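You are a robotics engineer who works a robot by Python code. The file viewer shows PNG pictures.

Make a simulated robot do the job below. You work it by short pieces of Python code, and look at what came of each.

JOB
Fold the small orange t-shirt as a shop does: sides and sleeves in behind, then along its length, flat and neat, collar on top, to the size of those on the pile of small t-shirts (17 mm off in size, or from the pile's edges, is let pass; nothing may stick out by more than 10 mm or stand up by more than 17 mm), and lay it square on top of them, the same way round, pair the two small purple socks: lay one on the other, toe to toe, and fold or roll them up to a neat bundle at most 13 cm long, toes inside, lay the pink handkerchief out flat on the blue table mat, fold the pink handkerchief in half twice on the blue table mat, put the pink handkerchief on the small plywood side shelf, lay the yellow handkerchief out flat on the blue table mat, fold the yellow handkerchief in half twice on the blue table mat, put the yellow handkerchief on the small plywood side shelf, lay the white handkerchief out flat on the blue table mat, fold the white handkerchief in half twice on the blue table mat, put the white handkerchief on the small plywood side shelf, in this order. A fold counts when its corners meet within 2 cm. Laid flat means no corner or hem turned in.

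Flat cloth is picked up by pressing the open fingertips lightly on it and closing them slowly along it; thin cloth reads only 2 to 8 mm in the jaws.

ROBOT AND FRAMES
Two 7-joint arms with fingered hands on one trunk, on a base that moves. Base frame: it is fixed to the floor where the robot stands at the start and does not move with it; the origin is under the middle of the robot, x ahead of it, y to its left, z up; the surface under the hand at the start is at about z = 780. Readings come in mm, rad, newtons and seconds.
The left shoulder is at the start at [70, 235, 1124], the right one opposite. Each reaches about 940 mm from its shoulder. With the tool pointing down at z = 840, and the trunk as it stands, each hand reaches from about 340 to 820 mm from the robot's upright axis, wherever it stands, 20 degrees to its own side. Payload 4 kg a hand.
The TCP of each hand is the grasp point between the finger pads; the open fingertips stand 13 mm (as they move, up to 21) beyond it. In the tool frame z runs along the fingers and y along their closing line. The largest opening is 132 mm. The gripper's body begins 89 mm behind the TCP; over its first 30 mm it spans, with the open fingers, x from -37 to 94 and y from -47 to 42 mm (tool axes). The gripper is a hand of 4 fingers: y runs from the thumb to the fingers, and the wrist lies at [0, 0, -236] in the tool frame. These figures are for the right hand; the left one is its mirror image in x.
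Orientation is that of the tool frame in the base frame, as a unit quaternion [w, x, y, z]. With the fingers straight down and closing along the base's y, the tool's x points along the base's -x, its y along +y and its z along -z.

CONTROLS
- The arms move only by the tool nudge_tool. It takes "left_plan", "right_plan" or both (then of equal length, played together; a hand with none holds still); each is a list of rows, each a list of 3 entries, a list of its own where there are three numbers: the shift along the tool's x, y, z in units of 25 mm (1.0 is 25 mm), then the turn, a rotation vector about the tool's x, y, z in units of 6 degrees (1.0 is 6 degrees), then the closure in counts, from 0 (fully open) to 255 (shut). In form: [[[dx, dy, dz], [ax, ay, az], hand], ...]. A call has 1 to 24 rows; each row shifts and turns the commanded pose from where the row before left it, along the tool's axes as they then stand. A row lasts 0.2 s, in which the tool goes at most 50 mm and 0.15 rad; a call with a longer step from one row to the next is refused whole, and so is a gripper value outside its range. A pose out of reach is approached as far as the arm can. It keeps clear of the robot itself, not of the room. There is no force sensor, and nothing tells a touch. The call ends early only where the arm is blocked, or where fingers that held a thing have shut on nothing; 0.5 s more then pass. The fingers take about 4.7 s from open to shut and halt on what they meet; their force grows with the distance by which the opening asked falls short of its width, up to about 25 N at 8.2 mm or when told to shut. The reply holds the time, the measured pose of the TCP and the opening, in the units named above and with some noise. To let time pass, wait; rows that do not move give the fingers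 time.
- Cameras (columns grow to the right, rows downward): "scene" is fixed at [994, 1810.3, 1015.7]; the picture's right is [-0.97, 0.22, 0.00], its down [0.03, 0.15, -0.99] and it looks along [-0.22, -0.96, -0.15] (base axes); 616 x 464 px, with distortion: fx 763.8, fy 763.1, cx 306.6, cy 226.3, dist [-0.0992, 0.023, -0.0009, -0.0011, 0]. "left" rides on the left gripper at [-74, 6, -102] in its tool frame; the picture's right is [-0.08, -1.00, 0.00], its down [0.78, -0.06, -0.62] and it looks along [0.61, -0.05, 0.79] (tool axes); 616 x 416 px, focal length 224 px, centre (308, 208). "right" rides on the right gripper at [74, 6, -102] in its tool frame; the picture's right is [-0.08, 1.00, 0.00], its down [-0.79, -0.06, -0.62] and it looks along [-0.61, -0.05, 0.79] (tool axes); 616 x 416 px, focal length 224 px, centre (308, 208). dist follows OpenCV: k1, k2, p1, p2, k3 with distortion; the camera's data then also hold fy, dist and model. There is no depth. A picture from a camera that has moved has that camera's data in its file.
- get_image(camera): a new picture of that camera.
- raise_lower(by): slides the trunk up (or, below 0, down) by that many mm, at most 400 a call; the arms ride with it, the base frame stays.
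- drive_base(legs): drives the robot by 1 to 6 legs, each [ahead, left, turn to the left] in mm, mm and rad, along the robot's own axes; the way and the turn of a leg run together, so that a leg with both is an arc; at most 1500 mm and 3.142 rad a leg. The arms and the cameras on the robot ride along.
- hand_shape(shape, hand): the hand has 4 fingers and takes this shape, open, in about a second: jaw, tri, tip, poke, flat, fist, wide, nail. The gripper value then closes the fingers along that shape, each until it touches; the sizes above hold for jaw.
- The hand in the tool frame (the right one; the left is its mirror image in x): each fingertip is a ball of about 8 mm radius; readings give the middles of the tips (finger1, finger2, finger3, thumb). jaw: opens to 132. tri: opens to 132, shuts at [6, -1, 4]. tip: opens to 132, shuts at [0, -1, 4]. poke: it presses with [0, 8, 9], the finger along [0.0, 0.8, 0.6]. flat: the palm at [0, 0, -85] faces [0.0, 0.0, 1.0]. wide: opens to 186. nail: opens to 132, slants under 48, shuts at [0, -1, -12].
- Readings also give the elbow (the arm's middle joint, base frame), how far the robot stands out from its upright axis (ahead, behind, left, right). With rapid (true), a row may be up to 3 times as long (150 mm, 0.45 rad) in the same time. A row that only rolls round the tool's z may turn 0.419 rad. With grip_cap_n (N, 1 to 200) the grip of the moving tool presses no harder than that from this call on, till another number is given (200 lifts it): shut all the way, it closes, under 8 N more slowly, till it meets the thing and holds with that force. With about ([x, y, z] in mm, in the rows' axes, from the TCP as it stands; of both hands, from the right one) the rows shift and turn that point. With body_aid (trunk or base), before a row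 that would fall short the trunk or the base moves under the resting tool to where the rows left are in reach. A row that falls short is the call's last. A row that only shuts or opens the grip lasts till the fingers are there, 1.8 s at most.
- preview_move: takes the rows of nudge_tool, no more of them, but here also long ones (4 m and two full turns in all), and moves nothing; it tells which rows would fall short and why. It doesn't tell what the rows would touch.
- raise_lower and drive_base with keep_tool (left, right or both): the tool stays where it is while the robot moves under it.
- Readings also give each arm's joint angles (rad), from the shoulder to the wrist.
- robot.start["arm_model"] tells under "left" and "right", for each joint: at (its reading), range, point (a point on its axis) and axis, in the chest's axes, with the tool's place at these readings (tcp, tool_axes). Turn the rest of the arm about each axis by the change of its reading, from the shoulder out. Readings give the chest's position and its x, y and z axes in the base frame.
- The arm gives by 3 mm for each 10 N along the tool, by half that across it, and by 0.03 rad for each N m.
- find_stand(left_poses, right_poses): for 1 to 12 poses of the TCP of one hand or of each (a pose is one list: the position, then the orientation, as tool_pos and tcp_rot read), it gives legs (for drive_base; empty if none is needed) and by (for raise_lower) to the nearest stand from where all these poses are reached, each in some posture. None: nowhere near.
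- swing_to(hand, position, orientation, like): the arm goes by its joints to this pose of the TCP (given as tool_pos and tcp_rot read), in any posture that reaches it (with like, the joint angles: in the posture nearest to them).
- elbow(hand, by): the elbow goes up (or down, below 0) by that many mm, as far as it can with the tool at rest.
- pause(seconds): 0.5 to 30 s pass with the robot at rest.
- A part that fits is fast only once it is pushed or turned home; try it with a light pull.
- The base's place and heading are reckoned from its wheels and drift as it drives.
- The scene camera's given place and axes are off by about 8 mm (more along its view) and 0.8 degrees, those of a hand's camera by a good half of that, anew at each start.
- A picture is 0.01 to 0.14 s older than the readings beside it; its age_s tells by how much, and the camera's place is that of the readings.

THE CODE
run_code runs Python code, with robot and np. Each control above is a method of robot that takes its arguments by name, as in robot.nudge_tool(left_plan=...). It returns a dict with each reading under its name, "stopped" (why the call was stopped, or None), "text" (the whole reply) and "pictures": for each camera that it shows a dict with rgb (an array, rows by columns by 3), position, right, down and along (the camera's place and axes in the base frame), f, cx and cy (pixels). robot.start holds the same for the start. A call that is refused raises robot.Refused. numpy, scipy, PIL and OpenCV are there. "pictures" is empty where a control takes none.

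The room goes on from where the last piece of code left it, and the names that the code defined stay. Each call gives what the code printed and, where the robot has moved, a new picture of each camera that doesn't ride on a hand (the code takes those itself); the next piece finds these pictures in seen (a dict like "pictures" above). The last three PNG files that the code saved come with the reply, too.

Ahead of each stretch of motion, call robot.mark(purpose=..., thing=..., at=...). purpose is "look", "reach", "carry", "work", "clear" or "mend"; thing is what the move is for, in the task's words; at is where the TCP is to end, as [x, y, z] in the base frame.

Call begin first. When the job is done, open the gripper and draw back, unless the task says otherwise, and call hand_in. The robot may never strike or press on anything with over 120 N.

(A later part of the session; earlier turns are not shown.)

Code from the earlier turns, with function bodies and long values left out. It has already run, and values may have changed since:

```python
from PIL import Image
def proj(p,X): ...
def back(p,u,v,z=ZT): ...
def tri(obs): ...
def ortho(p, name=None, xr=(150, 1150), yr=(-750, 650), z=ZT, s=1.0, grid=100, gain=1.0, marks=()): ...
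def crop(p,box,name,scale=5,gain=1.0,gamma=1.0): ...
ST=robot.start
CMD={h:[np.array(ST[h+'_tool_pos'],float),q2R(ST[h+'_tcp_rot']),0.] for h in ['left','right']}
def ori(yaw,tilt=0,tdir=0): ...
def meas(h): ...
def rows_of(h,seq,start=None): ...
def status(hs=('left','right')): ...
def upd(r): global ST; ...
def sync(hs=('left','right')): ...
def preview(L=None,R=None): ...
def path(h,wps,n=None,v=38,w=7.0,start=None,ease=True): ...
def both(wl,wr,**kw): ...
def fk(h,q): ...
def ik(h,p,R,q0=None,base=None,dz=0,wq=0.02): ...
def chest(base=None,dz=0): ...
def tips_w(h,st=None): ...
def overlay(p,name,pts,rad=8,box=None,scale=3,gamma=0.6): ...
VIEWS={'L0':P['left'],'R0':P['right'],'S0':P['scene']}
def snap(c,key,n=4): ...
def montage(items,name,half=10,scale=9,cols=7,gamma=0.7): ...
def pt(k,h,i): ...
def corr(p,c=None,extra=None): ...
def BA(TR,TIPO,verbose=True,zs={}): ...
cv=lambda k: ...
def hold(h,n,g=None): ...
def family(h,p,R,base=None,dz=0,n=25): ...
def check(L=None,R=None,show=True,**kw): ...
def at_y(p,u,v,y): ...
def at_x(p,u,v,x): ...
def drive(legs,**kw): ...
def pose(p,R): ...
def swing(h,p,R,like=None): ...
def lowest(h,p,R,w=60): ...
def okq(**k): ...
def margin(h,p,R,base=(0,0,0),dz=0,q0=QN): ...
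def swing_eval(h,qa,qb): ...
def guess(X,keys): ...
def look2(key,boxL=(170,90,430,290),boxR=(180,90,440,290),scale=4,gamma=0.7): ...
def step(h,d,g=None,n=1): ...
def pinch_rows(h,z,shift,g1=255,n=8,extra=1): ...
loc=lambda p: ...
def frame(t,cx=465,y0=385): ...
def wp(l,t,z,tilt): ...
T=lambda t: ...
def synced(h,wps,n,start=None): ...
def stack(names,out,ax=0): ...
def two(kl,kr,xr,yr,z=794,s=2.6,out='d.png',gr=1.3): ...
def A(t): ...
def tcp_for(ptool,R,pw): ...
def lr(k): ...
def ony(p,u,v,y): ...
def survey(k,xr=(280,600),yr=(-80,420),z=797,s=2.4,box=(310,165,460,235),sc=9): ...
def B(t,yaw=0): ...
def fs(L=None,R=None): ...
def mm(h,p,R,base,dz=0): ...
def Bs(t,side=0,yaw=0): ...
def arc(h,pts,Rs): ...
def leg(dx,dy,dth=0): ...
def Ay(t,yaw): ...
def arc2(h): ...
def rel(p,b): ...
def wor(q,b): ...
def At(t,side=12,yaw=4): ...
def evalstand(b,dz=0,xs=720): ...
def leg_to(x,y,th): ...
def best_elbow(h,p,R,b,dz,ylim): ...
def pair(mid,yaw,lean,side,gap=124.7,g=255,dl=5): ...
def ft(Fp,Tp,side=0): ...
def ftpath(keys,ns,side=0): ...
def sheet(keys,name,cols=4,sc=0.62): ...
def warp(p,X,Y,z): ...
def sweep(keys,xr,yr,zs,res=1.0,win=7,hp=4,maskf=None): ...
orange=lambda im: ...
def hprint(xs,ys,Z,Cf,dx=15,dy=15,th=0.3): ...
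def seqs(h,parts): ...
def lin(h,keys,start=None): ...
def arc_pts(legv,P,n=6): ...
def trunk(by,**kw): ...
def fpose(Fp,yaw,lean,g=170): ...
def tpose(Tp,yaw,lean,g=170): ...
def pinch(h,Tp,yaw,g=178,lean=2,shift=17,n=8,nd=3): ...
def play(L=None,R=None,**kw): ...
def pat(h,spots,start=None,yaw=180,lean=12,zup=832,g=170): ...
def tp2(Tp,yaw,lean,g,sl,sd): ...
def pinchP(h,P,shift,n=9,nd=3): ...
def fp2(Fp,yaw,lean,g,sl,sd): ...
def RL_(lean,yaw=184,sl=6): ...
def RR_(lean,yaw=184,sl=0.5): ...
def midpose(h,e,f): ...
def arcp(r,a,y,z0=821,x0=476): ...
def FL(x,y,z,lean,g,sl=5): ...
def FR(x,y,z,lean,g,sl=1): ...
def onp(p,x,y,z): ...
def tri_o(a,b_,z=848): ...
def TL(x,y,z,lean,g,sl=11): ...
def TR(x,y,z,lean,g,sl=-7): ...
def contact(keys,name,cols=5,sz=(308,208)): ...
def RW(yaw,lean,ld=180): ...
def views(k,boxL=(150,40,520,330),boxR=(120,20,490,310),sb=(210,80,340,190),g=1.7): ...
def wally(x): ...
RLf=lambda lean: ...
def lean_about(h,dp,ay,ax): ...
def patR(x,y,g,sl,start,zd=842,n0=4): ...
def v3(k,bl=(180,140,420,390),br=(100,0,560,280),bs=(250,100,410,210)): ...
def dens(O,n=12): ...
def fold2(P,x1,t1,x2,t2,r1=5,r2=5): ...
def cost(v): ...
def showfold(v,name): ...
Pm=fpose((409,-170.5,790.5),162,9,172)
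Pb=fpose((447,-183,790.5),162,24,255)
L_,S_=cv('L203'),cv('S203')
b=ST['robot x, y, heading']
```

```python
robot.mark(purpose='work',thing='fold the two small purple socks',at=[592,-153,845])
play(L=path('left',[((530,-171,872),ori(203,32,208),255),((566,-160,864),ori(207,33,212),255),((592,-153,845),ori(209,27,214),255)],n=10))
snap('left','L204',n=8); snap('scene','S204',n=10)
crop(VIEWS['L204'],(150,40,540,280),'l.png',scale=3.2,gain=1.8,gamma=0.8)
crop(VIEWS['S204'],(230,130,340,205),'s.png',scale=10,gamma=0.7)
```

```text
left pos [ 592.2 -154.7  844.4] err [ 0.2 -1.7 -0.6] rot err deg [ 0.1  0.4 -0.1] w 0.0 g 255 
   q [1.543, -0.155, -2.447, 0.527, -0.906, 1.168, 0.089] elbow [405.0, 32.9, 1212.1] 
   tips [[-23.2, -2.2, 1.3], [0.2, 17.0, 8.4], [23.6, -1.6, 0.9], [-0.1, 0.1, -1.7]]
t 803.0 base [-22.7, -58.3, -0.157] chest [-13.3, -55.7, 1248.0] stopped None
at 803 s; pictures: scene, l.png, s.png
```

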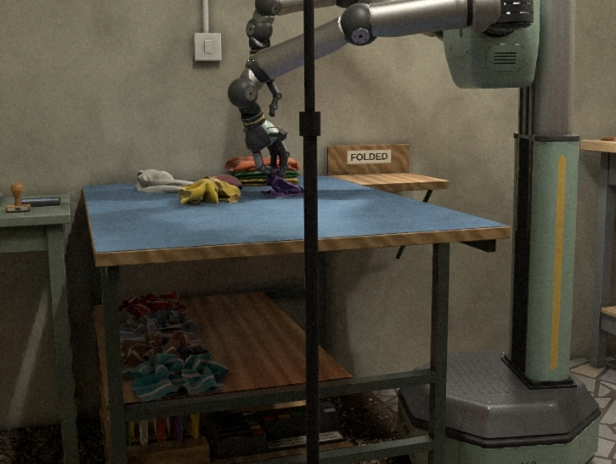

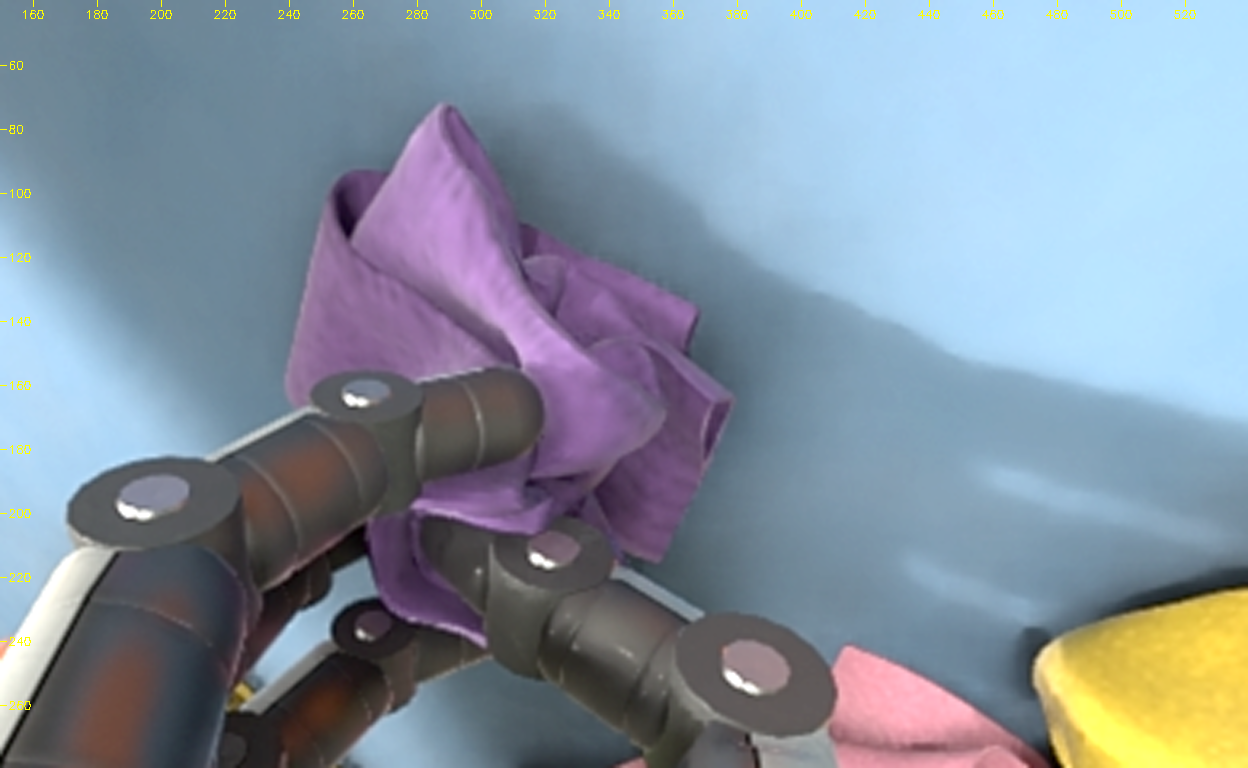

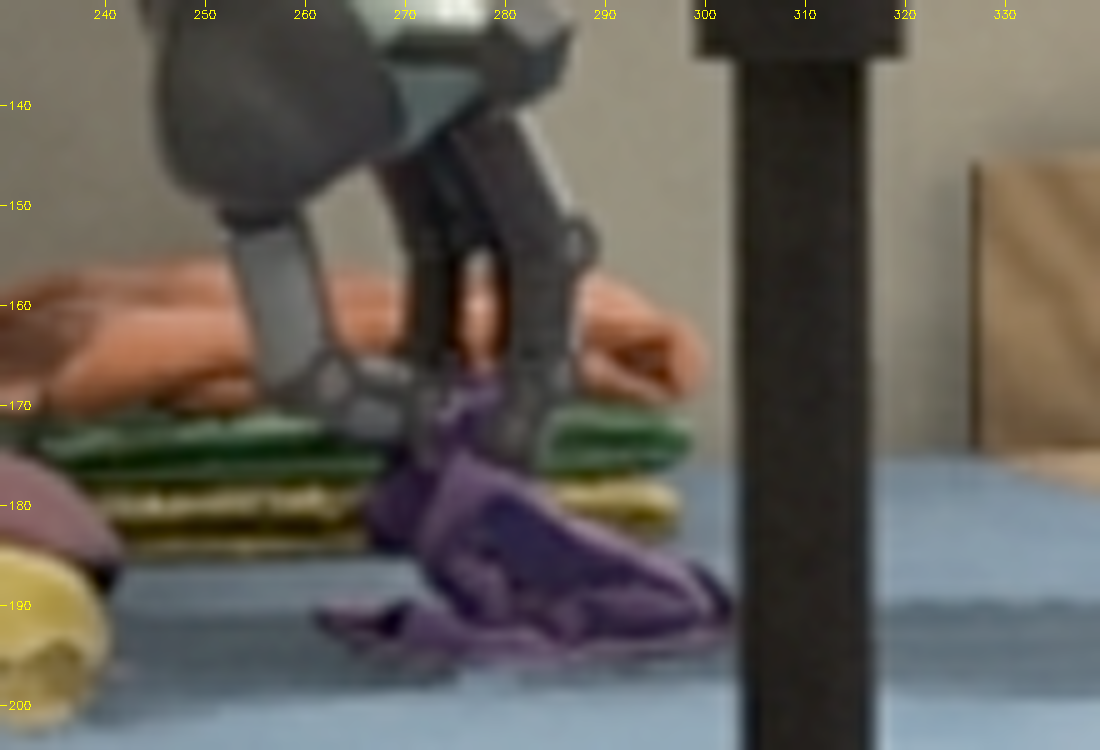

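```python
robot.mark(purpose='work',thing='fold the two small purple socks',at=[599,-153,824])
s=path('left',[((599,-153,824),ori(208,14,214),255)],n=4)
play(L=s,quiet=True)
robot.mark(purpose='clear',thing='bundle of the two small purple socks',at=[570,-120,920])
u=-np.array([np.cos(np.radians(208)),np.sin(np.radians(208)),0]); P=CMD['left'][0].copy()
s=lin('left',[(P+u*6+[0,0,0],ori(208,9,214),220,4),(P+u*19+[0,0,3],ori(208,2,214),175,5)])
s+=path('left',[(P+u*19+[0,0,42],ori(206),175),((570,-125,920),ori(198),130)],n=6,start=s[-1])
play(L=s)
snap('left','L205',n=10); snap('scene','S205',n=10)
crop(VIEWS['L205'],(200,60,440,260),'l.png',scale=5,gain=1.8,gamma=0.8)
ortho(cv('L205'),'a.png',z=805,xr=(480,680),yr=(-260,-60),s=5,grid=20,gain=1.6)
crop(VIEWS['S205'],(240,160,330,205),'s.png',scale=12,gamma=0.7)
```

```text
left pos [ 570.1 -125.9  920.5] err [ 0.1 -0.9  0.5] rot err deg [ 0.  -0.2 -0.2] w 63.3 g 130 
   q [1.84, 0.079, -2.08, 1.309, -1.166, 0.368, 0.143] elbow [418.0, 105.9, 1323.9] 
   tips [[-22.7, 39.8, 5.1], [-0.9, 39.8, 6.1], [22.9, 40.3, 5.1], [0.1, -40.8, 3.9]]
t 807.5 base [-22.7, -58.3, -0.157] chest [-13.4, -55.4, 1248.8] stopped None
at 808 s; pictures: scene, l.png, a.png, s.png
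```

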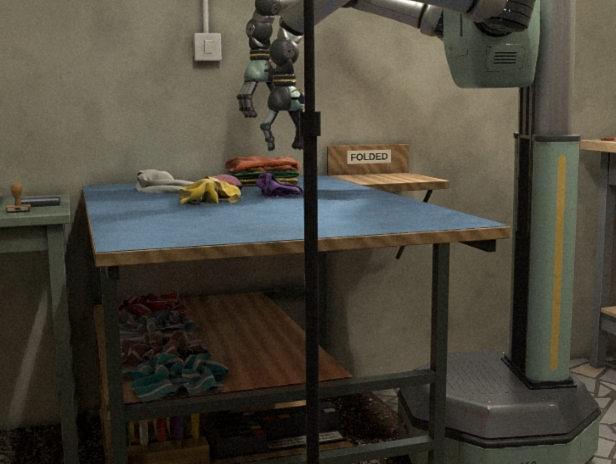

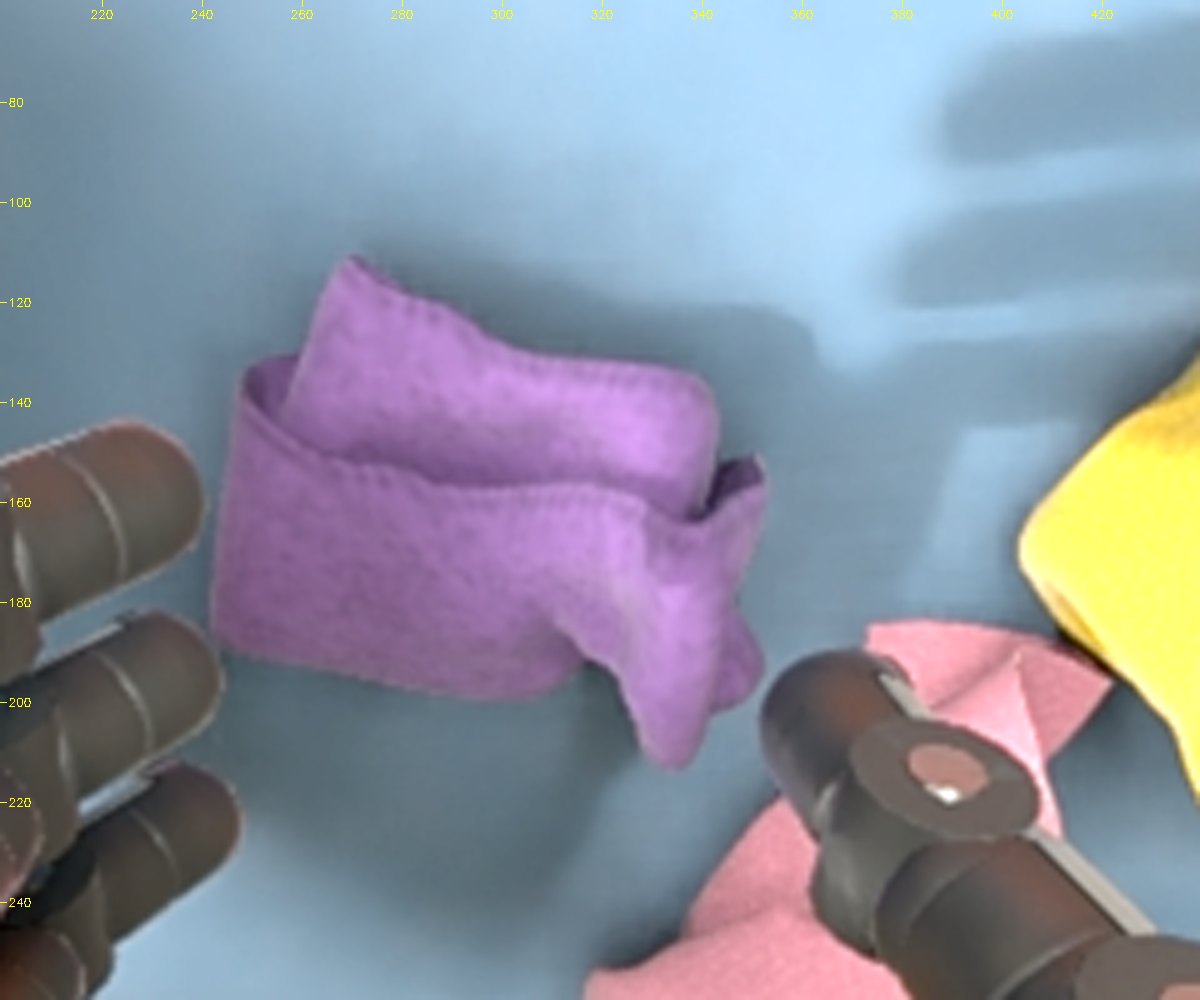

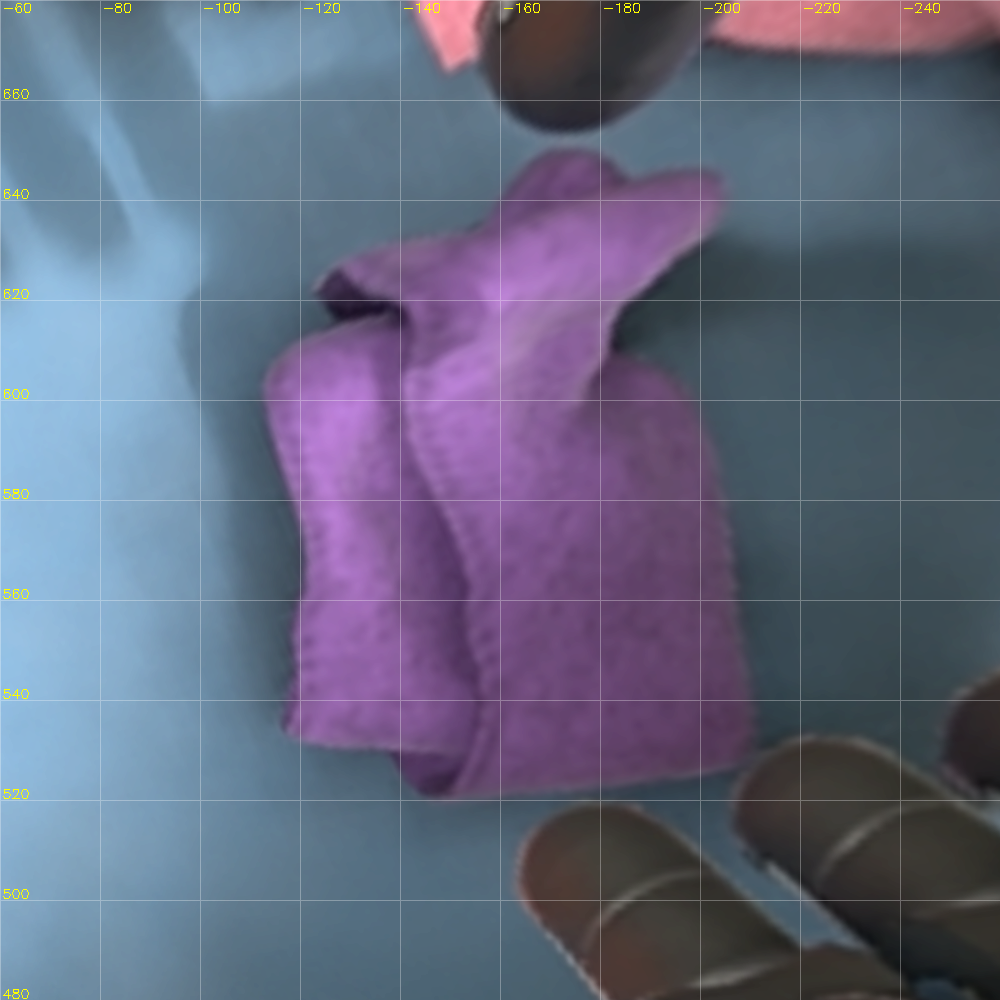

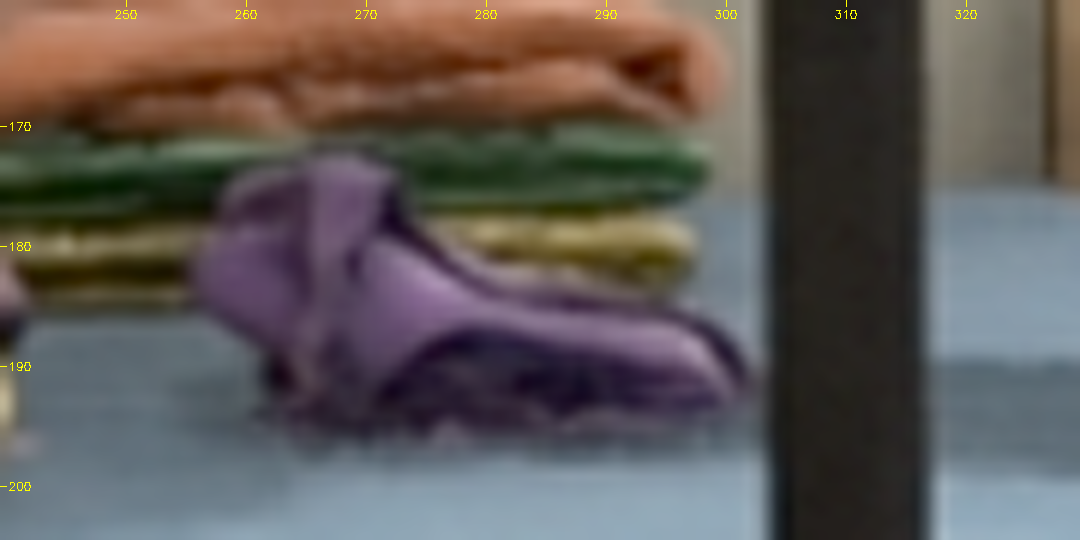

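```python
b=ST['robot x, y, heading']
print([mm('left',np.array(p,float),R,b) for p,R in [((650,-150,890),ori(140)),((655,-150,890),ori(120)),((650,-150,890),ori(150))]])
robot.mark(purpose='reach',thing='bundle of the two small purple socks',at=[650,-150,890])
play(L=path('left',[((650,-150,890),ori(135),110)]))
snap('left','L206',n=12)
crop(VIEWS['L206'],(170,100,410,300),'l.png',scale=5,gain=1.9,gamma=0.8)
lr_=Image.fromarray(np.clip(VIEWS['L206']['rgb']*1.4,0,255).astype(np.uint8)).resize((1232,832)); lr_.save('a.png')
```

```text
[0.22, 0.19, 0.22]
left pos [ 650.1 -151.4  890.4] err [ 0.1 -1.4  0.4] rot err deg [-0.2  0.4 -0.1] w 75.2 g 110 
   q [1.705, -0.222, -2.388, 0.667, -1.073, 0.724, -1.173] elbow [396.0, 11.0, 1268.0] 
   tips [[-23.2, 45.4, 4.4], [-0.1, 45.2, 4.8], [23.5, 45.0, 4.4], [0.3, -47.1, 3.7]]
t 810.2 base [-22.7, -58.3, -0.157] chest [-13.3, -55.8, 1248.2] stopped None
at 810 s; pictures: scene, l.png, a.png
```

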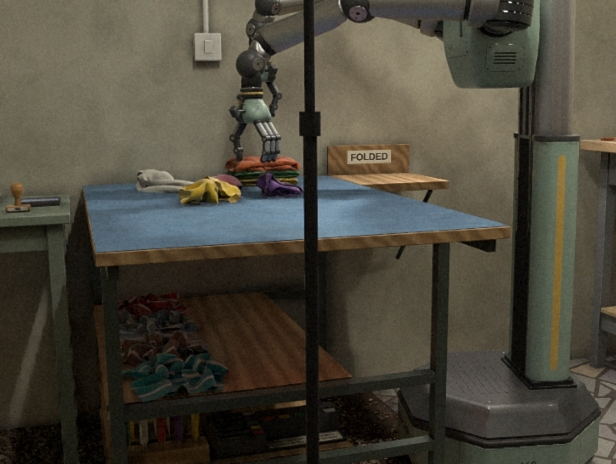

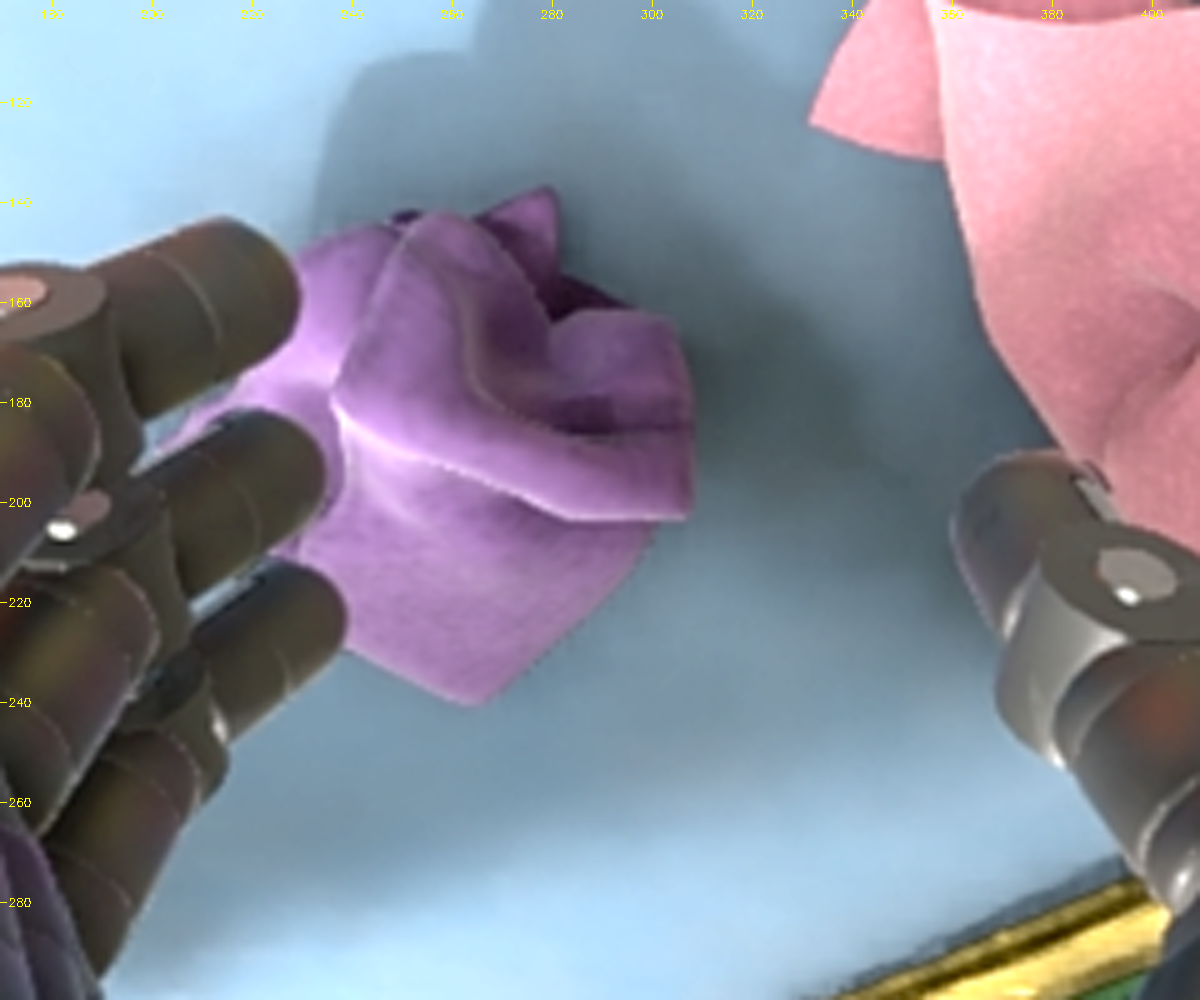

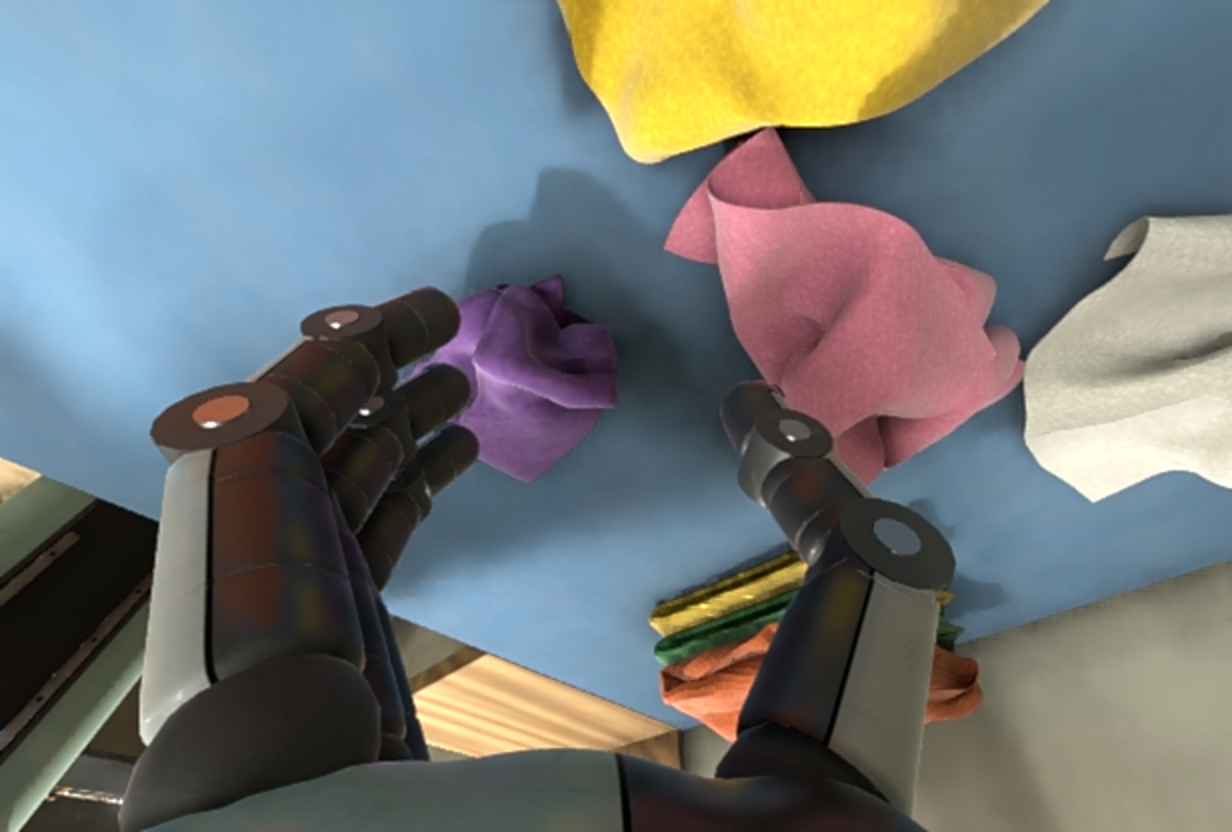

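```python
A_,B_,S_=cv('L205'),cv('L206'),cv('S205')
for z in (786,792,800): print(z,back(B_,279,137,z))
print('old cuff corners in this view',proj(B_,np.array([612,-128,795.])),proj(B_,np.array([628,-170,795.])),proj(B_,np.array([597,-123,788.])),proj(B_,np.array([618,-176,788.])))
for nm,obs in [('top far corner',[(A_,334,213),(B_,307,203)]),('blob',[(A_,352,193),(B_,304,164)]),('left far',[(A_,351,151),(B_,256,142)]),('near right',[(A_,243,187),(B_,264,240)])]: print(nm,tri(obs))
print(back(A_,270,111,795),back(A_,249,133,800),back(A_,340,137,815))
snap('right','R206',n=10); Image.fromarray(np.clip(VIEWS['R206']['rgb']*1.5,0,255).astype(np.uint8)).resize((1232,832)).save('a.png')
```

```text
786 [ 633.8 -136.9  786. ]
792 [ 636.  -135.7  792. ]
800 [ 638.8 -134.2  800. ]
old cuff corners in this view [254.6 148.5] [297.8 169. ] [241.9 151.4] [294.9 175.2]
top far corner (array([ 628.6, -182.9,  836.8]), [array([-0.4,  0.9]), array([-0.5, -1. ])])
blob (array([ 643.6, -162.4,  816.1]), [array([ 0.2, -0.3]), array([0.2, 0.4])])
left far (array([ 622.4, -123.1,  805.3]), [array([-0. ,  0.1]), array([-0. , -0.1])])
near right (array([ 527.8, -215.8,  795.4]), [array([-0.1,  0.2]), array([-0.1, -0.2])])
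[ 533.8 -119.7  795. ] [ 520.3 -146.3  800. ] [ 602.6 -111.4  815. ]
at 810 s; pictures: a.png
```

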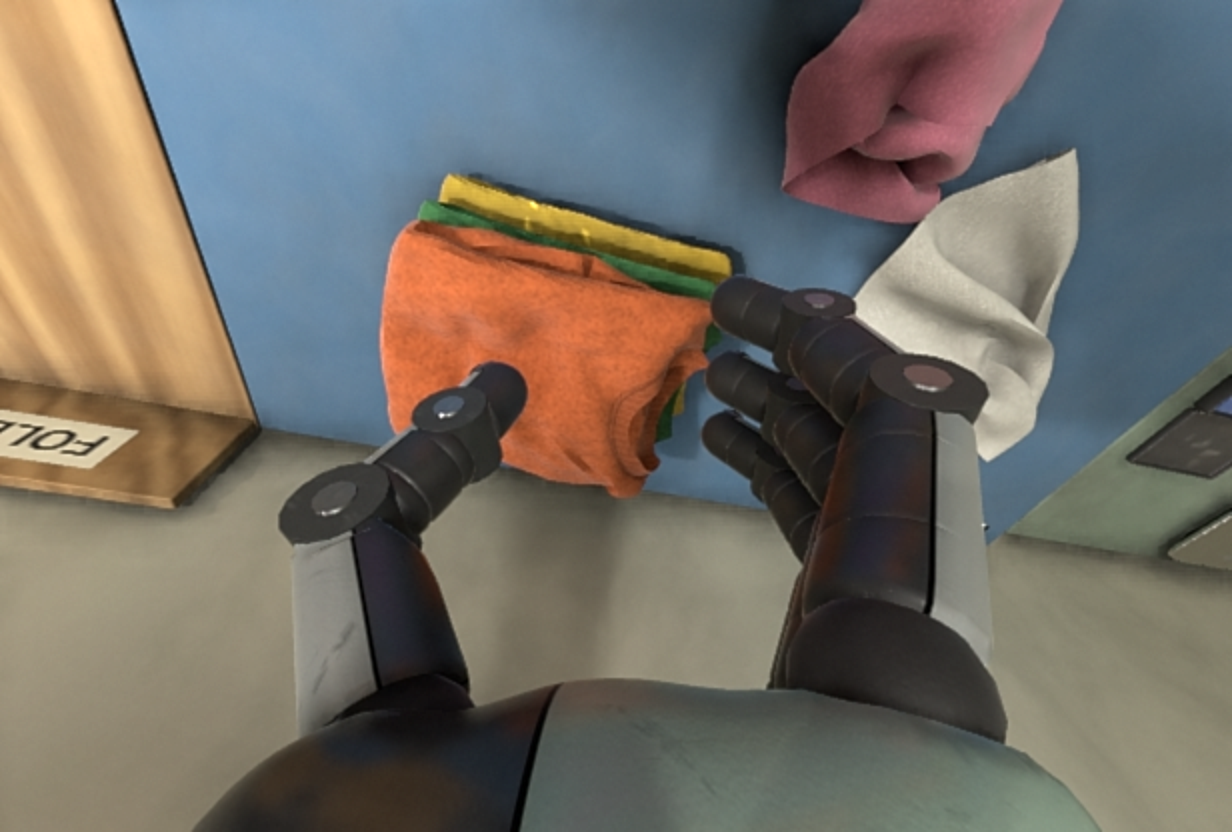

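```python
for z in (784,790,800,810,820):
    X=back(B_,279,137,z); print(z,X,'S',proj(S_,X)-[1,1.5],'L205',proj(A_,X))
for X in [(612,-128,795.),(628,-170,795.),(643.6,-162.4,816.1),(622.4,-123.1,805.3)]: print(X,proj(S_,np.array(X))-[1,1.5])
snap('left','L206',n=24); snap('scene','S206',n=30)
crop(VIEWS['L206'],(225,120,325,215),'l.png',scale=11,gain=2.6,gamma=0.7)
crop(VIEWS['S206'],(245,168,305,200),'s.png',scale=20,gain=1.3,gamma=0.6)
crop(VIEWS['L204'],(280,100,400,240),'r.png',scale=8,gain=2.2,gamma=0.8)
```

```text
784 [ 633.1 -137.3  784. ] S [262.2 195.2] L205 [350.4 157.5]
790 [ 635.3 -136.1  790. ] S [261.4 193. ] L205 [353.3 159.6]
800 [ 638.8 -134.2  800. ] S [260.1 189.3] L205 [358.5 163.2]
810 [ 642.3 -132.2  810. ] S [258.9 185.6] L205 [364.1 167.1]
820 [ 645.8 -130.2  820. ] S [257.6 181.9] L205 [370.  171.2]
(612, -128, 795.0) [270.7 191.1]
(628, -170, 795.0) [261.7 189.6]
(643.6, -162.4, 816.1) [256.3 182.2]
(622.4, -123.1, 805.3) [267.1 187.5]
at 810 s; pictures: l.png, s.png, r.png
```

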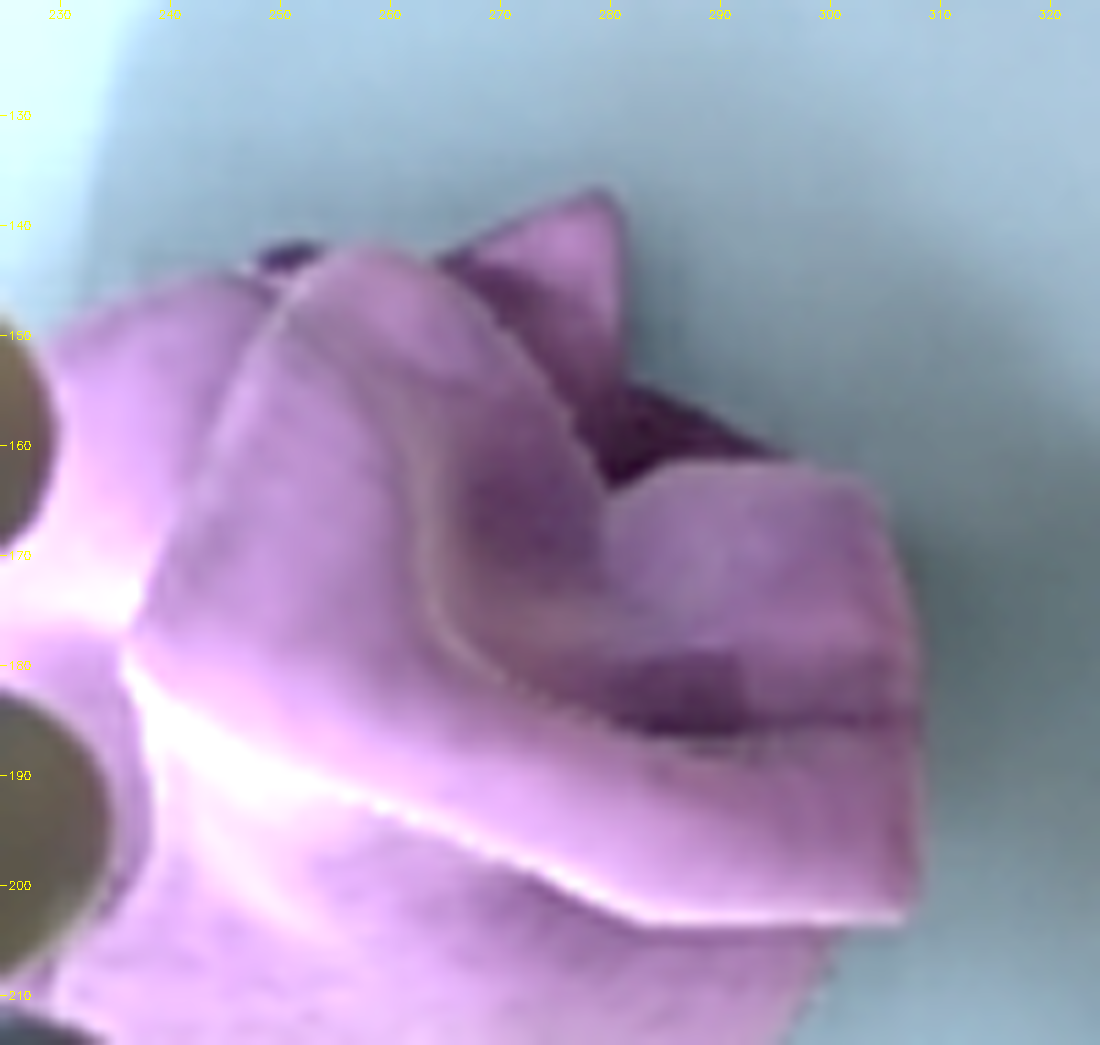

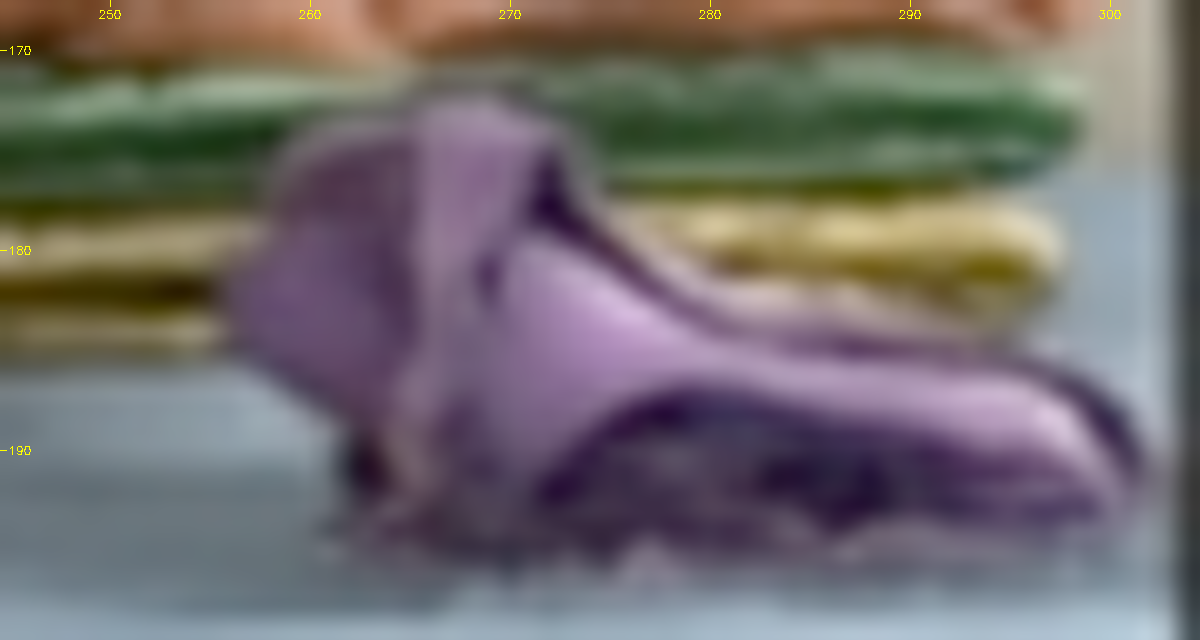

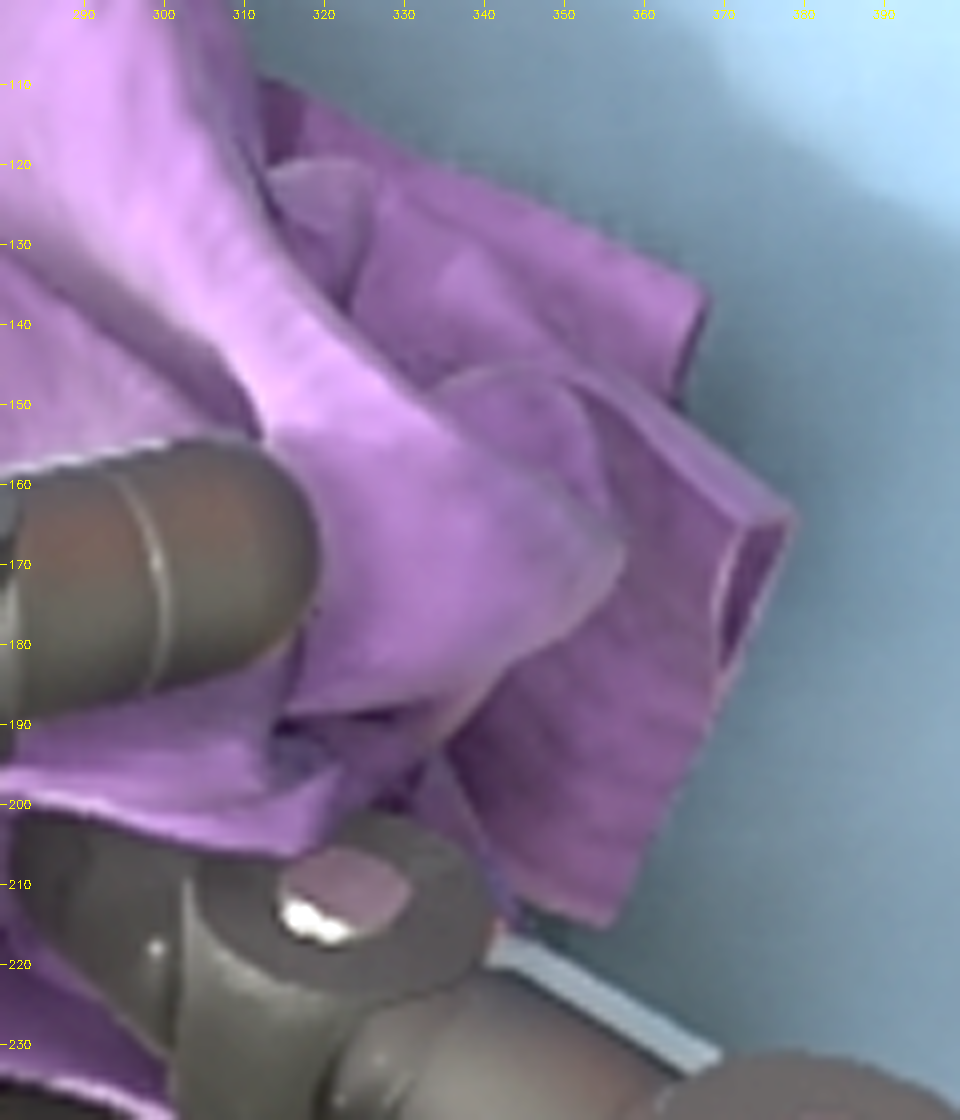

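```python
for nm,obs in [('ridge instep',[(A_,328,161),(B_,237,180)]),('ridge mid',[(A_,326,185),(B_,262,194)]),('ridge r',[(A_,327,205),(B_,283,203)]),('lip',[(A_,343,180),(B_,264,176)])]: 
    X,e=tri(obs); print(nm,X,e,proj(S_,X)-[1,1.5])
crop(VIEWS['L205'],(290,120,370,220),'l.png',scale=11,gain=2.0,gamma=0.9)
```

```text
ridge instep [ 597.8 -130.6  832.7] [array([ 0.1, -0.1]), array([0.1, 0.1])] [275.6 176.4]
ridge mid [ 605.6 -152.4  837.1] [array([ 0.2, -0.3]), array([0.2, 0.4])] [271.  174.1]
ridge r [ 614.9 -169.5  842.1] [array([ 0.7, -1.3]), array([0.8, 1.5])] [266.3 171.8]
lip [ 619.1 -142.1  835.4] [array([ 0.1, -0.2]), array([0.1, 0.3])] [266.7 175.3]
at 810 s; pictures: l.png
```

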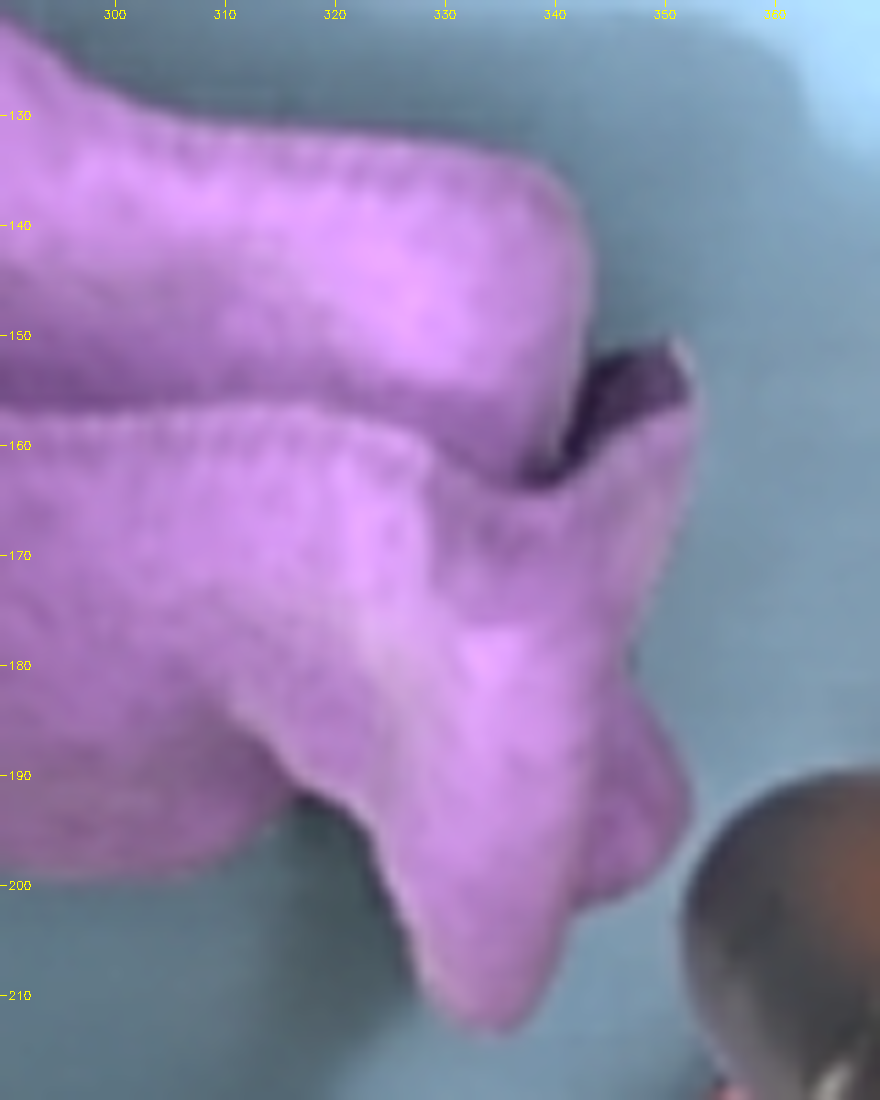

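```python
robot.mark(purpose='mend',thing='toe of the lower small purple sock',at=[615,-153,830])
s=path('left',[((622,-152,872),ori(195),190),((615,-153,830),ori(207),190)],n=9)
s+=lin('left',[((615,-153,830),ori(207),251,7),((615,-153,830),ori(207),251,2)],start=s[-1])
play(L=s)
robot.mark(purpose='mend',thing='toe of the lower small purple sock',at=[572,-166,888])
play(L=path('left',[((600,-157,862),ori(205,6,205),251),((570,-166,888),ori(202,14,205),251)],n=6))
snap('left','L207',n=10); snap('scene','S207',n=14)
crop(VIEWS['L207'],(180,50,460,280),'l.png',scale=4.5,gain=1.9,gamma=0.8)
crop(VIEWS['S207'],(235,135,325,205),'s.png',scale=12,gamma=0.7)
```

```text
left pos [ 615.8 -154.8  829.8] err [ 0.8 -1.8 -0.2] rot err deg [-0.1  0.6  0.2] w 4.5 g 251.0 
   q [1.532, -0.14, -2.025, 0.686, -1.248, 0.314, -0.049] elbow [404.0, 30.9, 1220.0] 
   tips [[-23.4, 0.7, 1.1], [0.4, 15.6, 5.7], [23.2, 0.0, 0.0], [0.9, -1.3, -1.8]]
t 816.7 base [-22.7, -58.3, -0.157] chest [-13.4, -55.6, 1248.9] stopped None
left pos [ 571.3 -167.4  887.6] err [ 1.3 -1.4 -0.4] rot err deg [-0.2  0.3  0. ] w 0.0 g 251 
   q [1.651, -0.079, -2.04, 0.819, -1.272, 0.62, -0.089] elbow [413.1, 51.0, 1259.9] 
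   tips [[-23.3, -1.6, 0.1], [-0.4, 17.3, 7.4], [22.4, -3.0, -0.1], [-0.1, 0.3, -1.4]]
t 818.4 base [-22.7, -58.3, -0.157] chest [-13.3, -55.5, 1248.7] stopped None
at 819 s; pictures: scene, l.png, s.png
```

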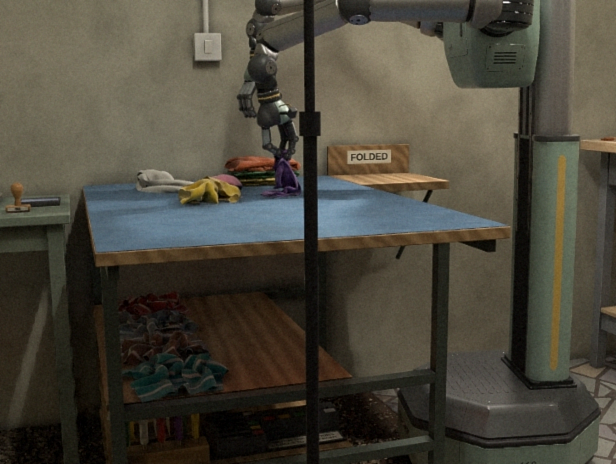

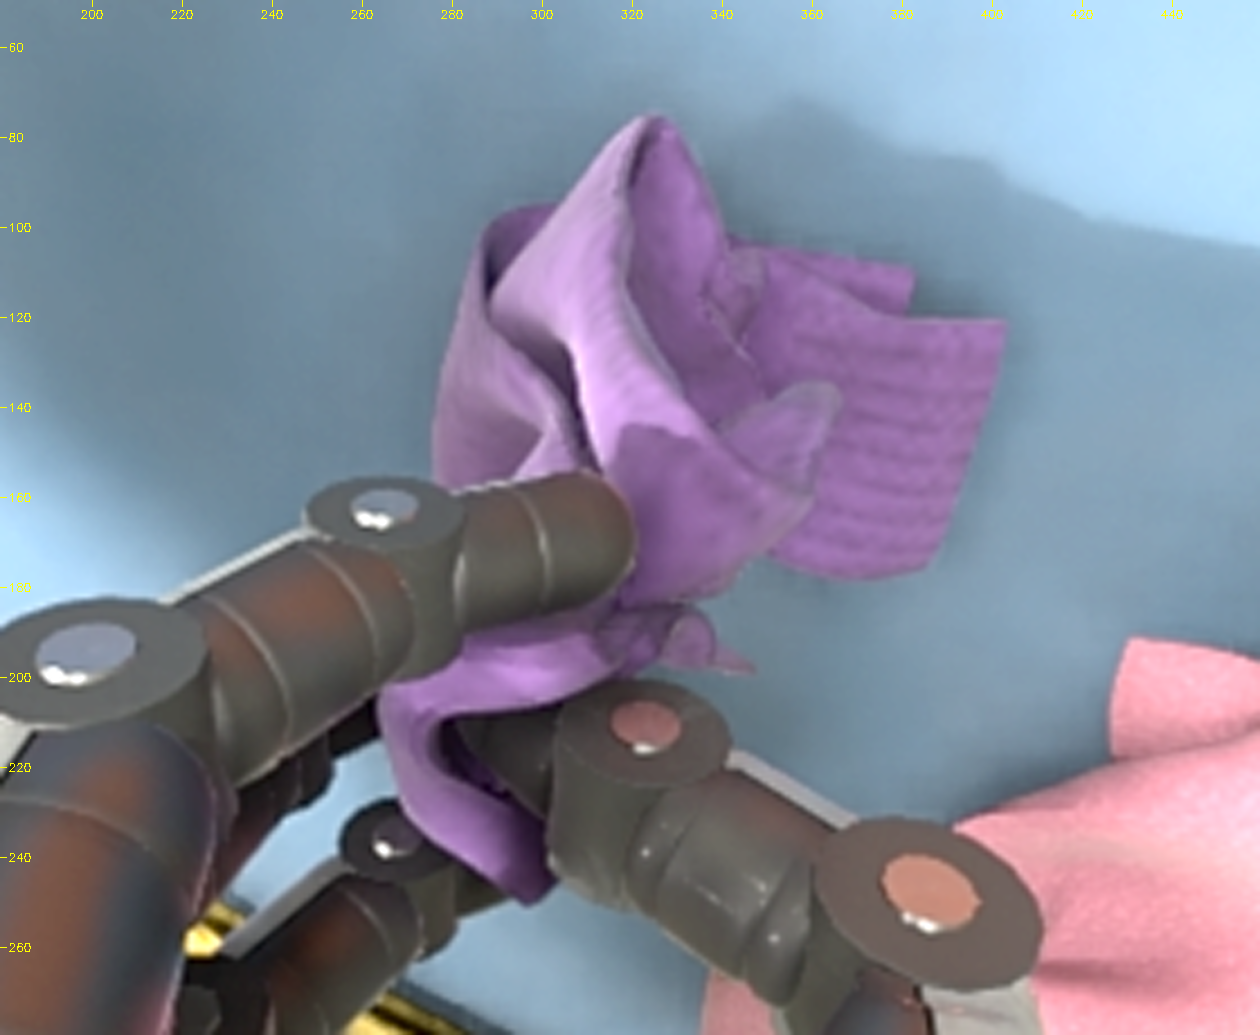

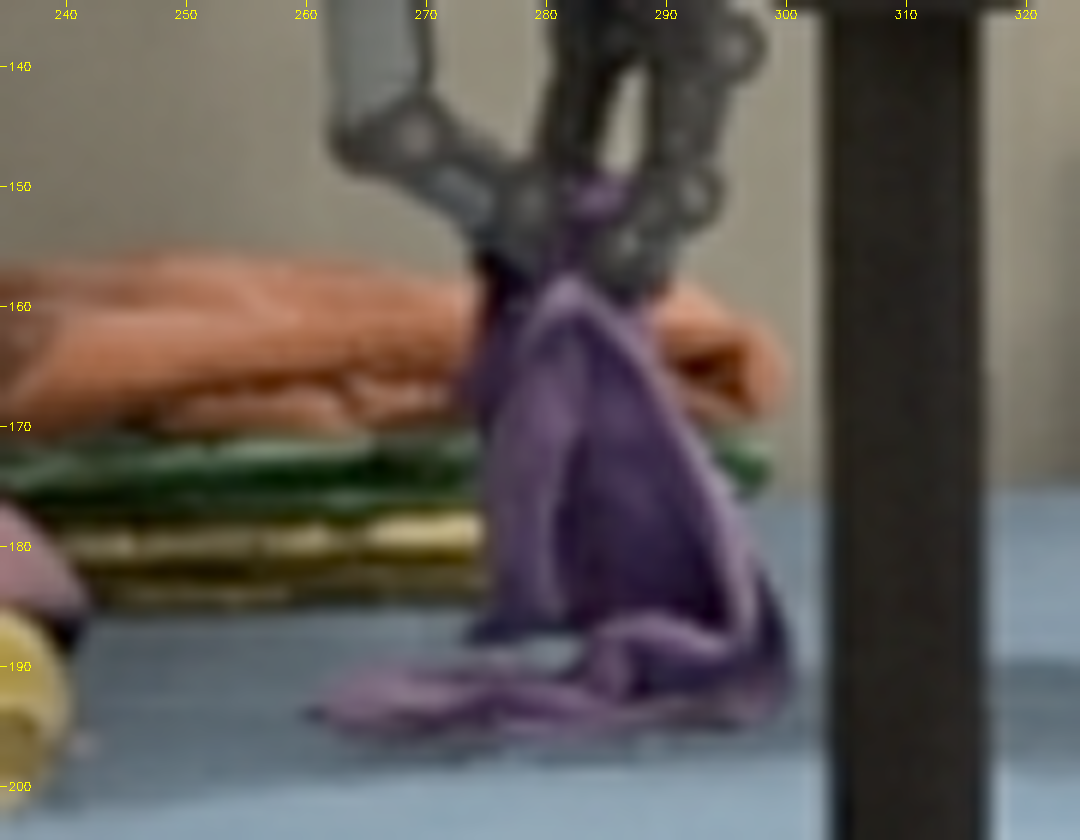

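```python
L_,S_=cv('L207'),cv('S207')
for nm,uv,z in [('B cuff l',(403,121),790),('B cuff r',(385,175),790),('A cuff l',(382,109),788),('A fold l',(292,96),793),('B fold l',(325,76),805)]:
    X=back(L_,*uv,z); print(nm,X,proj(S_,X)-[1,1.5])
for nm,uv in [('toe tip',(347,198)),('bulge',(365,137)),('bulge2',(360,160))]:
    for z in (800,820,840,860):
        X=back(L_,*uv,z); print(nm,X,proj(S_,X)-[1,1.5])
```

```text
B cuff l [ 612.3 -120.2  790. ] [271.2 193.3]
B cuff r [ 630.5 -165.9  790. ] [261.1 191.7]
A cuff l [ 593.2 -121.3  788. ] [278.3 193.8]
A fold l [ 524.6 -147.4  793. ] [301.6 189.8]
B fold l [ 543.5 -119.6  805. ] [297.  186.6]
toe tip [ 613.3 -202.2  800. ] [264.9 186.3]
toe tip [ 608.  -189.4  820. ] [267.6 179.3]
toe tip [ 602.6 -176.7  840. ] [270.3 172.2]
toe tip [ 597.3 -164.   860. ] [273.1 165. ]
bulge [ 593.  -142.8  800. ] [276.7 188.3]
bulge [ 589.9 -136.5  820. ] [278.2 180.9]
bulge [ 586.8 -130.1  840. ] [279.7 173.5]
bulge [ 583.6 -123.8  860. ] [281.3 166. ]
bulge2 [ 601.  -161.7  800. ] [272.3 187.7]
bulge2 [ 597.  -153.3  820. ] [274.2 180.4]
bulge2 [ 593. -145.  840.] [276.2 173.1]
bulge2 [ 589.  -136.6  860. ] [278.2 165.7]
at 819 s; pictures: none, as the robot has not moved
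```

```python
robot.mark(purpose='mend',thing='fold the two small purple socks',at=[452,-181,815])
play(L=path('left',[((525,-173,888),ori(194,2,200),251),((482,-179,866),ori(183,10,3),251),((458,-181,832),ori(176,16,356),251),((452,-181,814),ori(175,18,355),251)],n=14))
snap('left','L208',n=10); snap('scene','S208',n=14)
crop(VIEWS['L208'],(180,30,540,280),'l.png',scale=3.5,gain=1.9,gamma=0.8)
crop(VIEWS['S208'],(250,145,360,205),'s.png',scale=10,gamma=0.7)
```

```text
left pos [ 452.4 -182.   813.7] err [ 0.4 -1.  -0.3] rot err deg [-0.3  0.1 -0.2] w 0.0 g 251 
   q [1.634, -0.054, -2.068, 1.691, -1.141, -0.307, 0.241] elbow [415.8, 60.1, 1252.9] 
   tips [[-22.4, -4.7, 0.4], [-0.5, 16.8, 8.3], [22.4, -5.2, -0.1], [0.0, 1.0, -1.5]]
t 822.1 base [-22.7, -58.3, -0.157] chest [-13.9, -55.6, 1248.7] stopped None
at 822 s; pictures: scene, l.png, s.png
```

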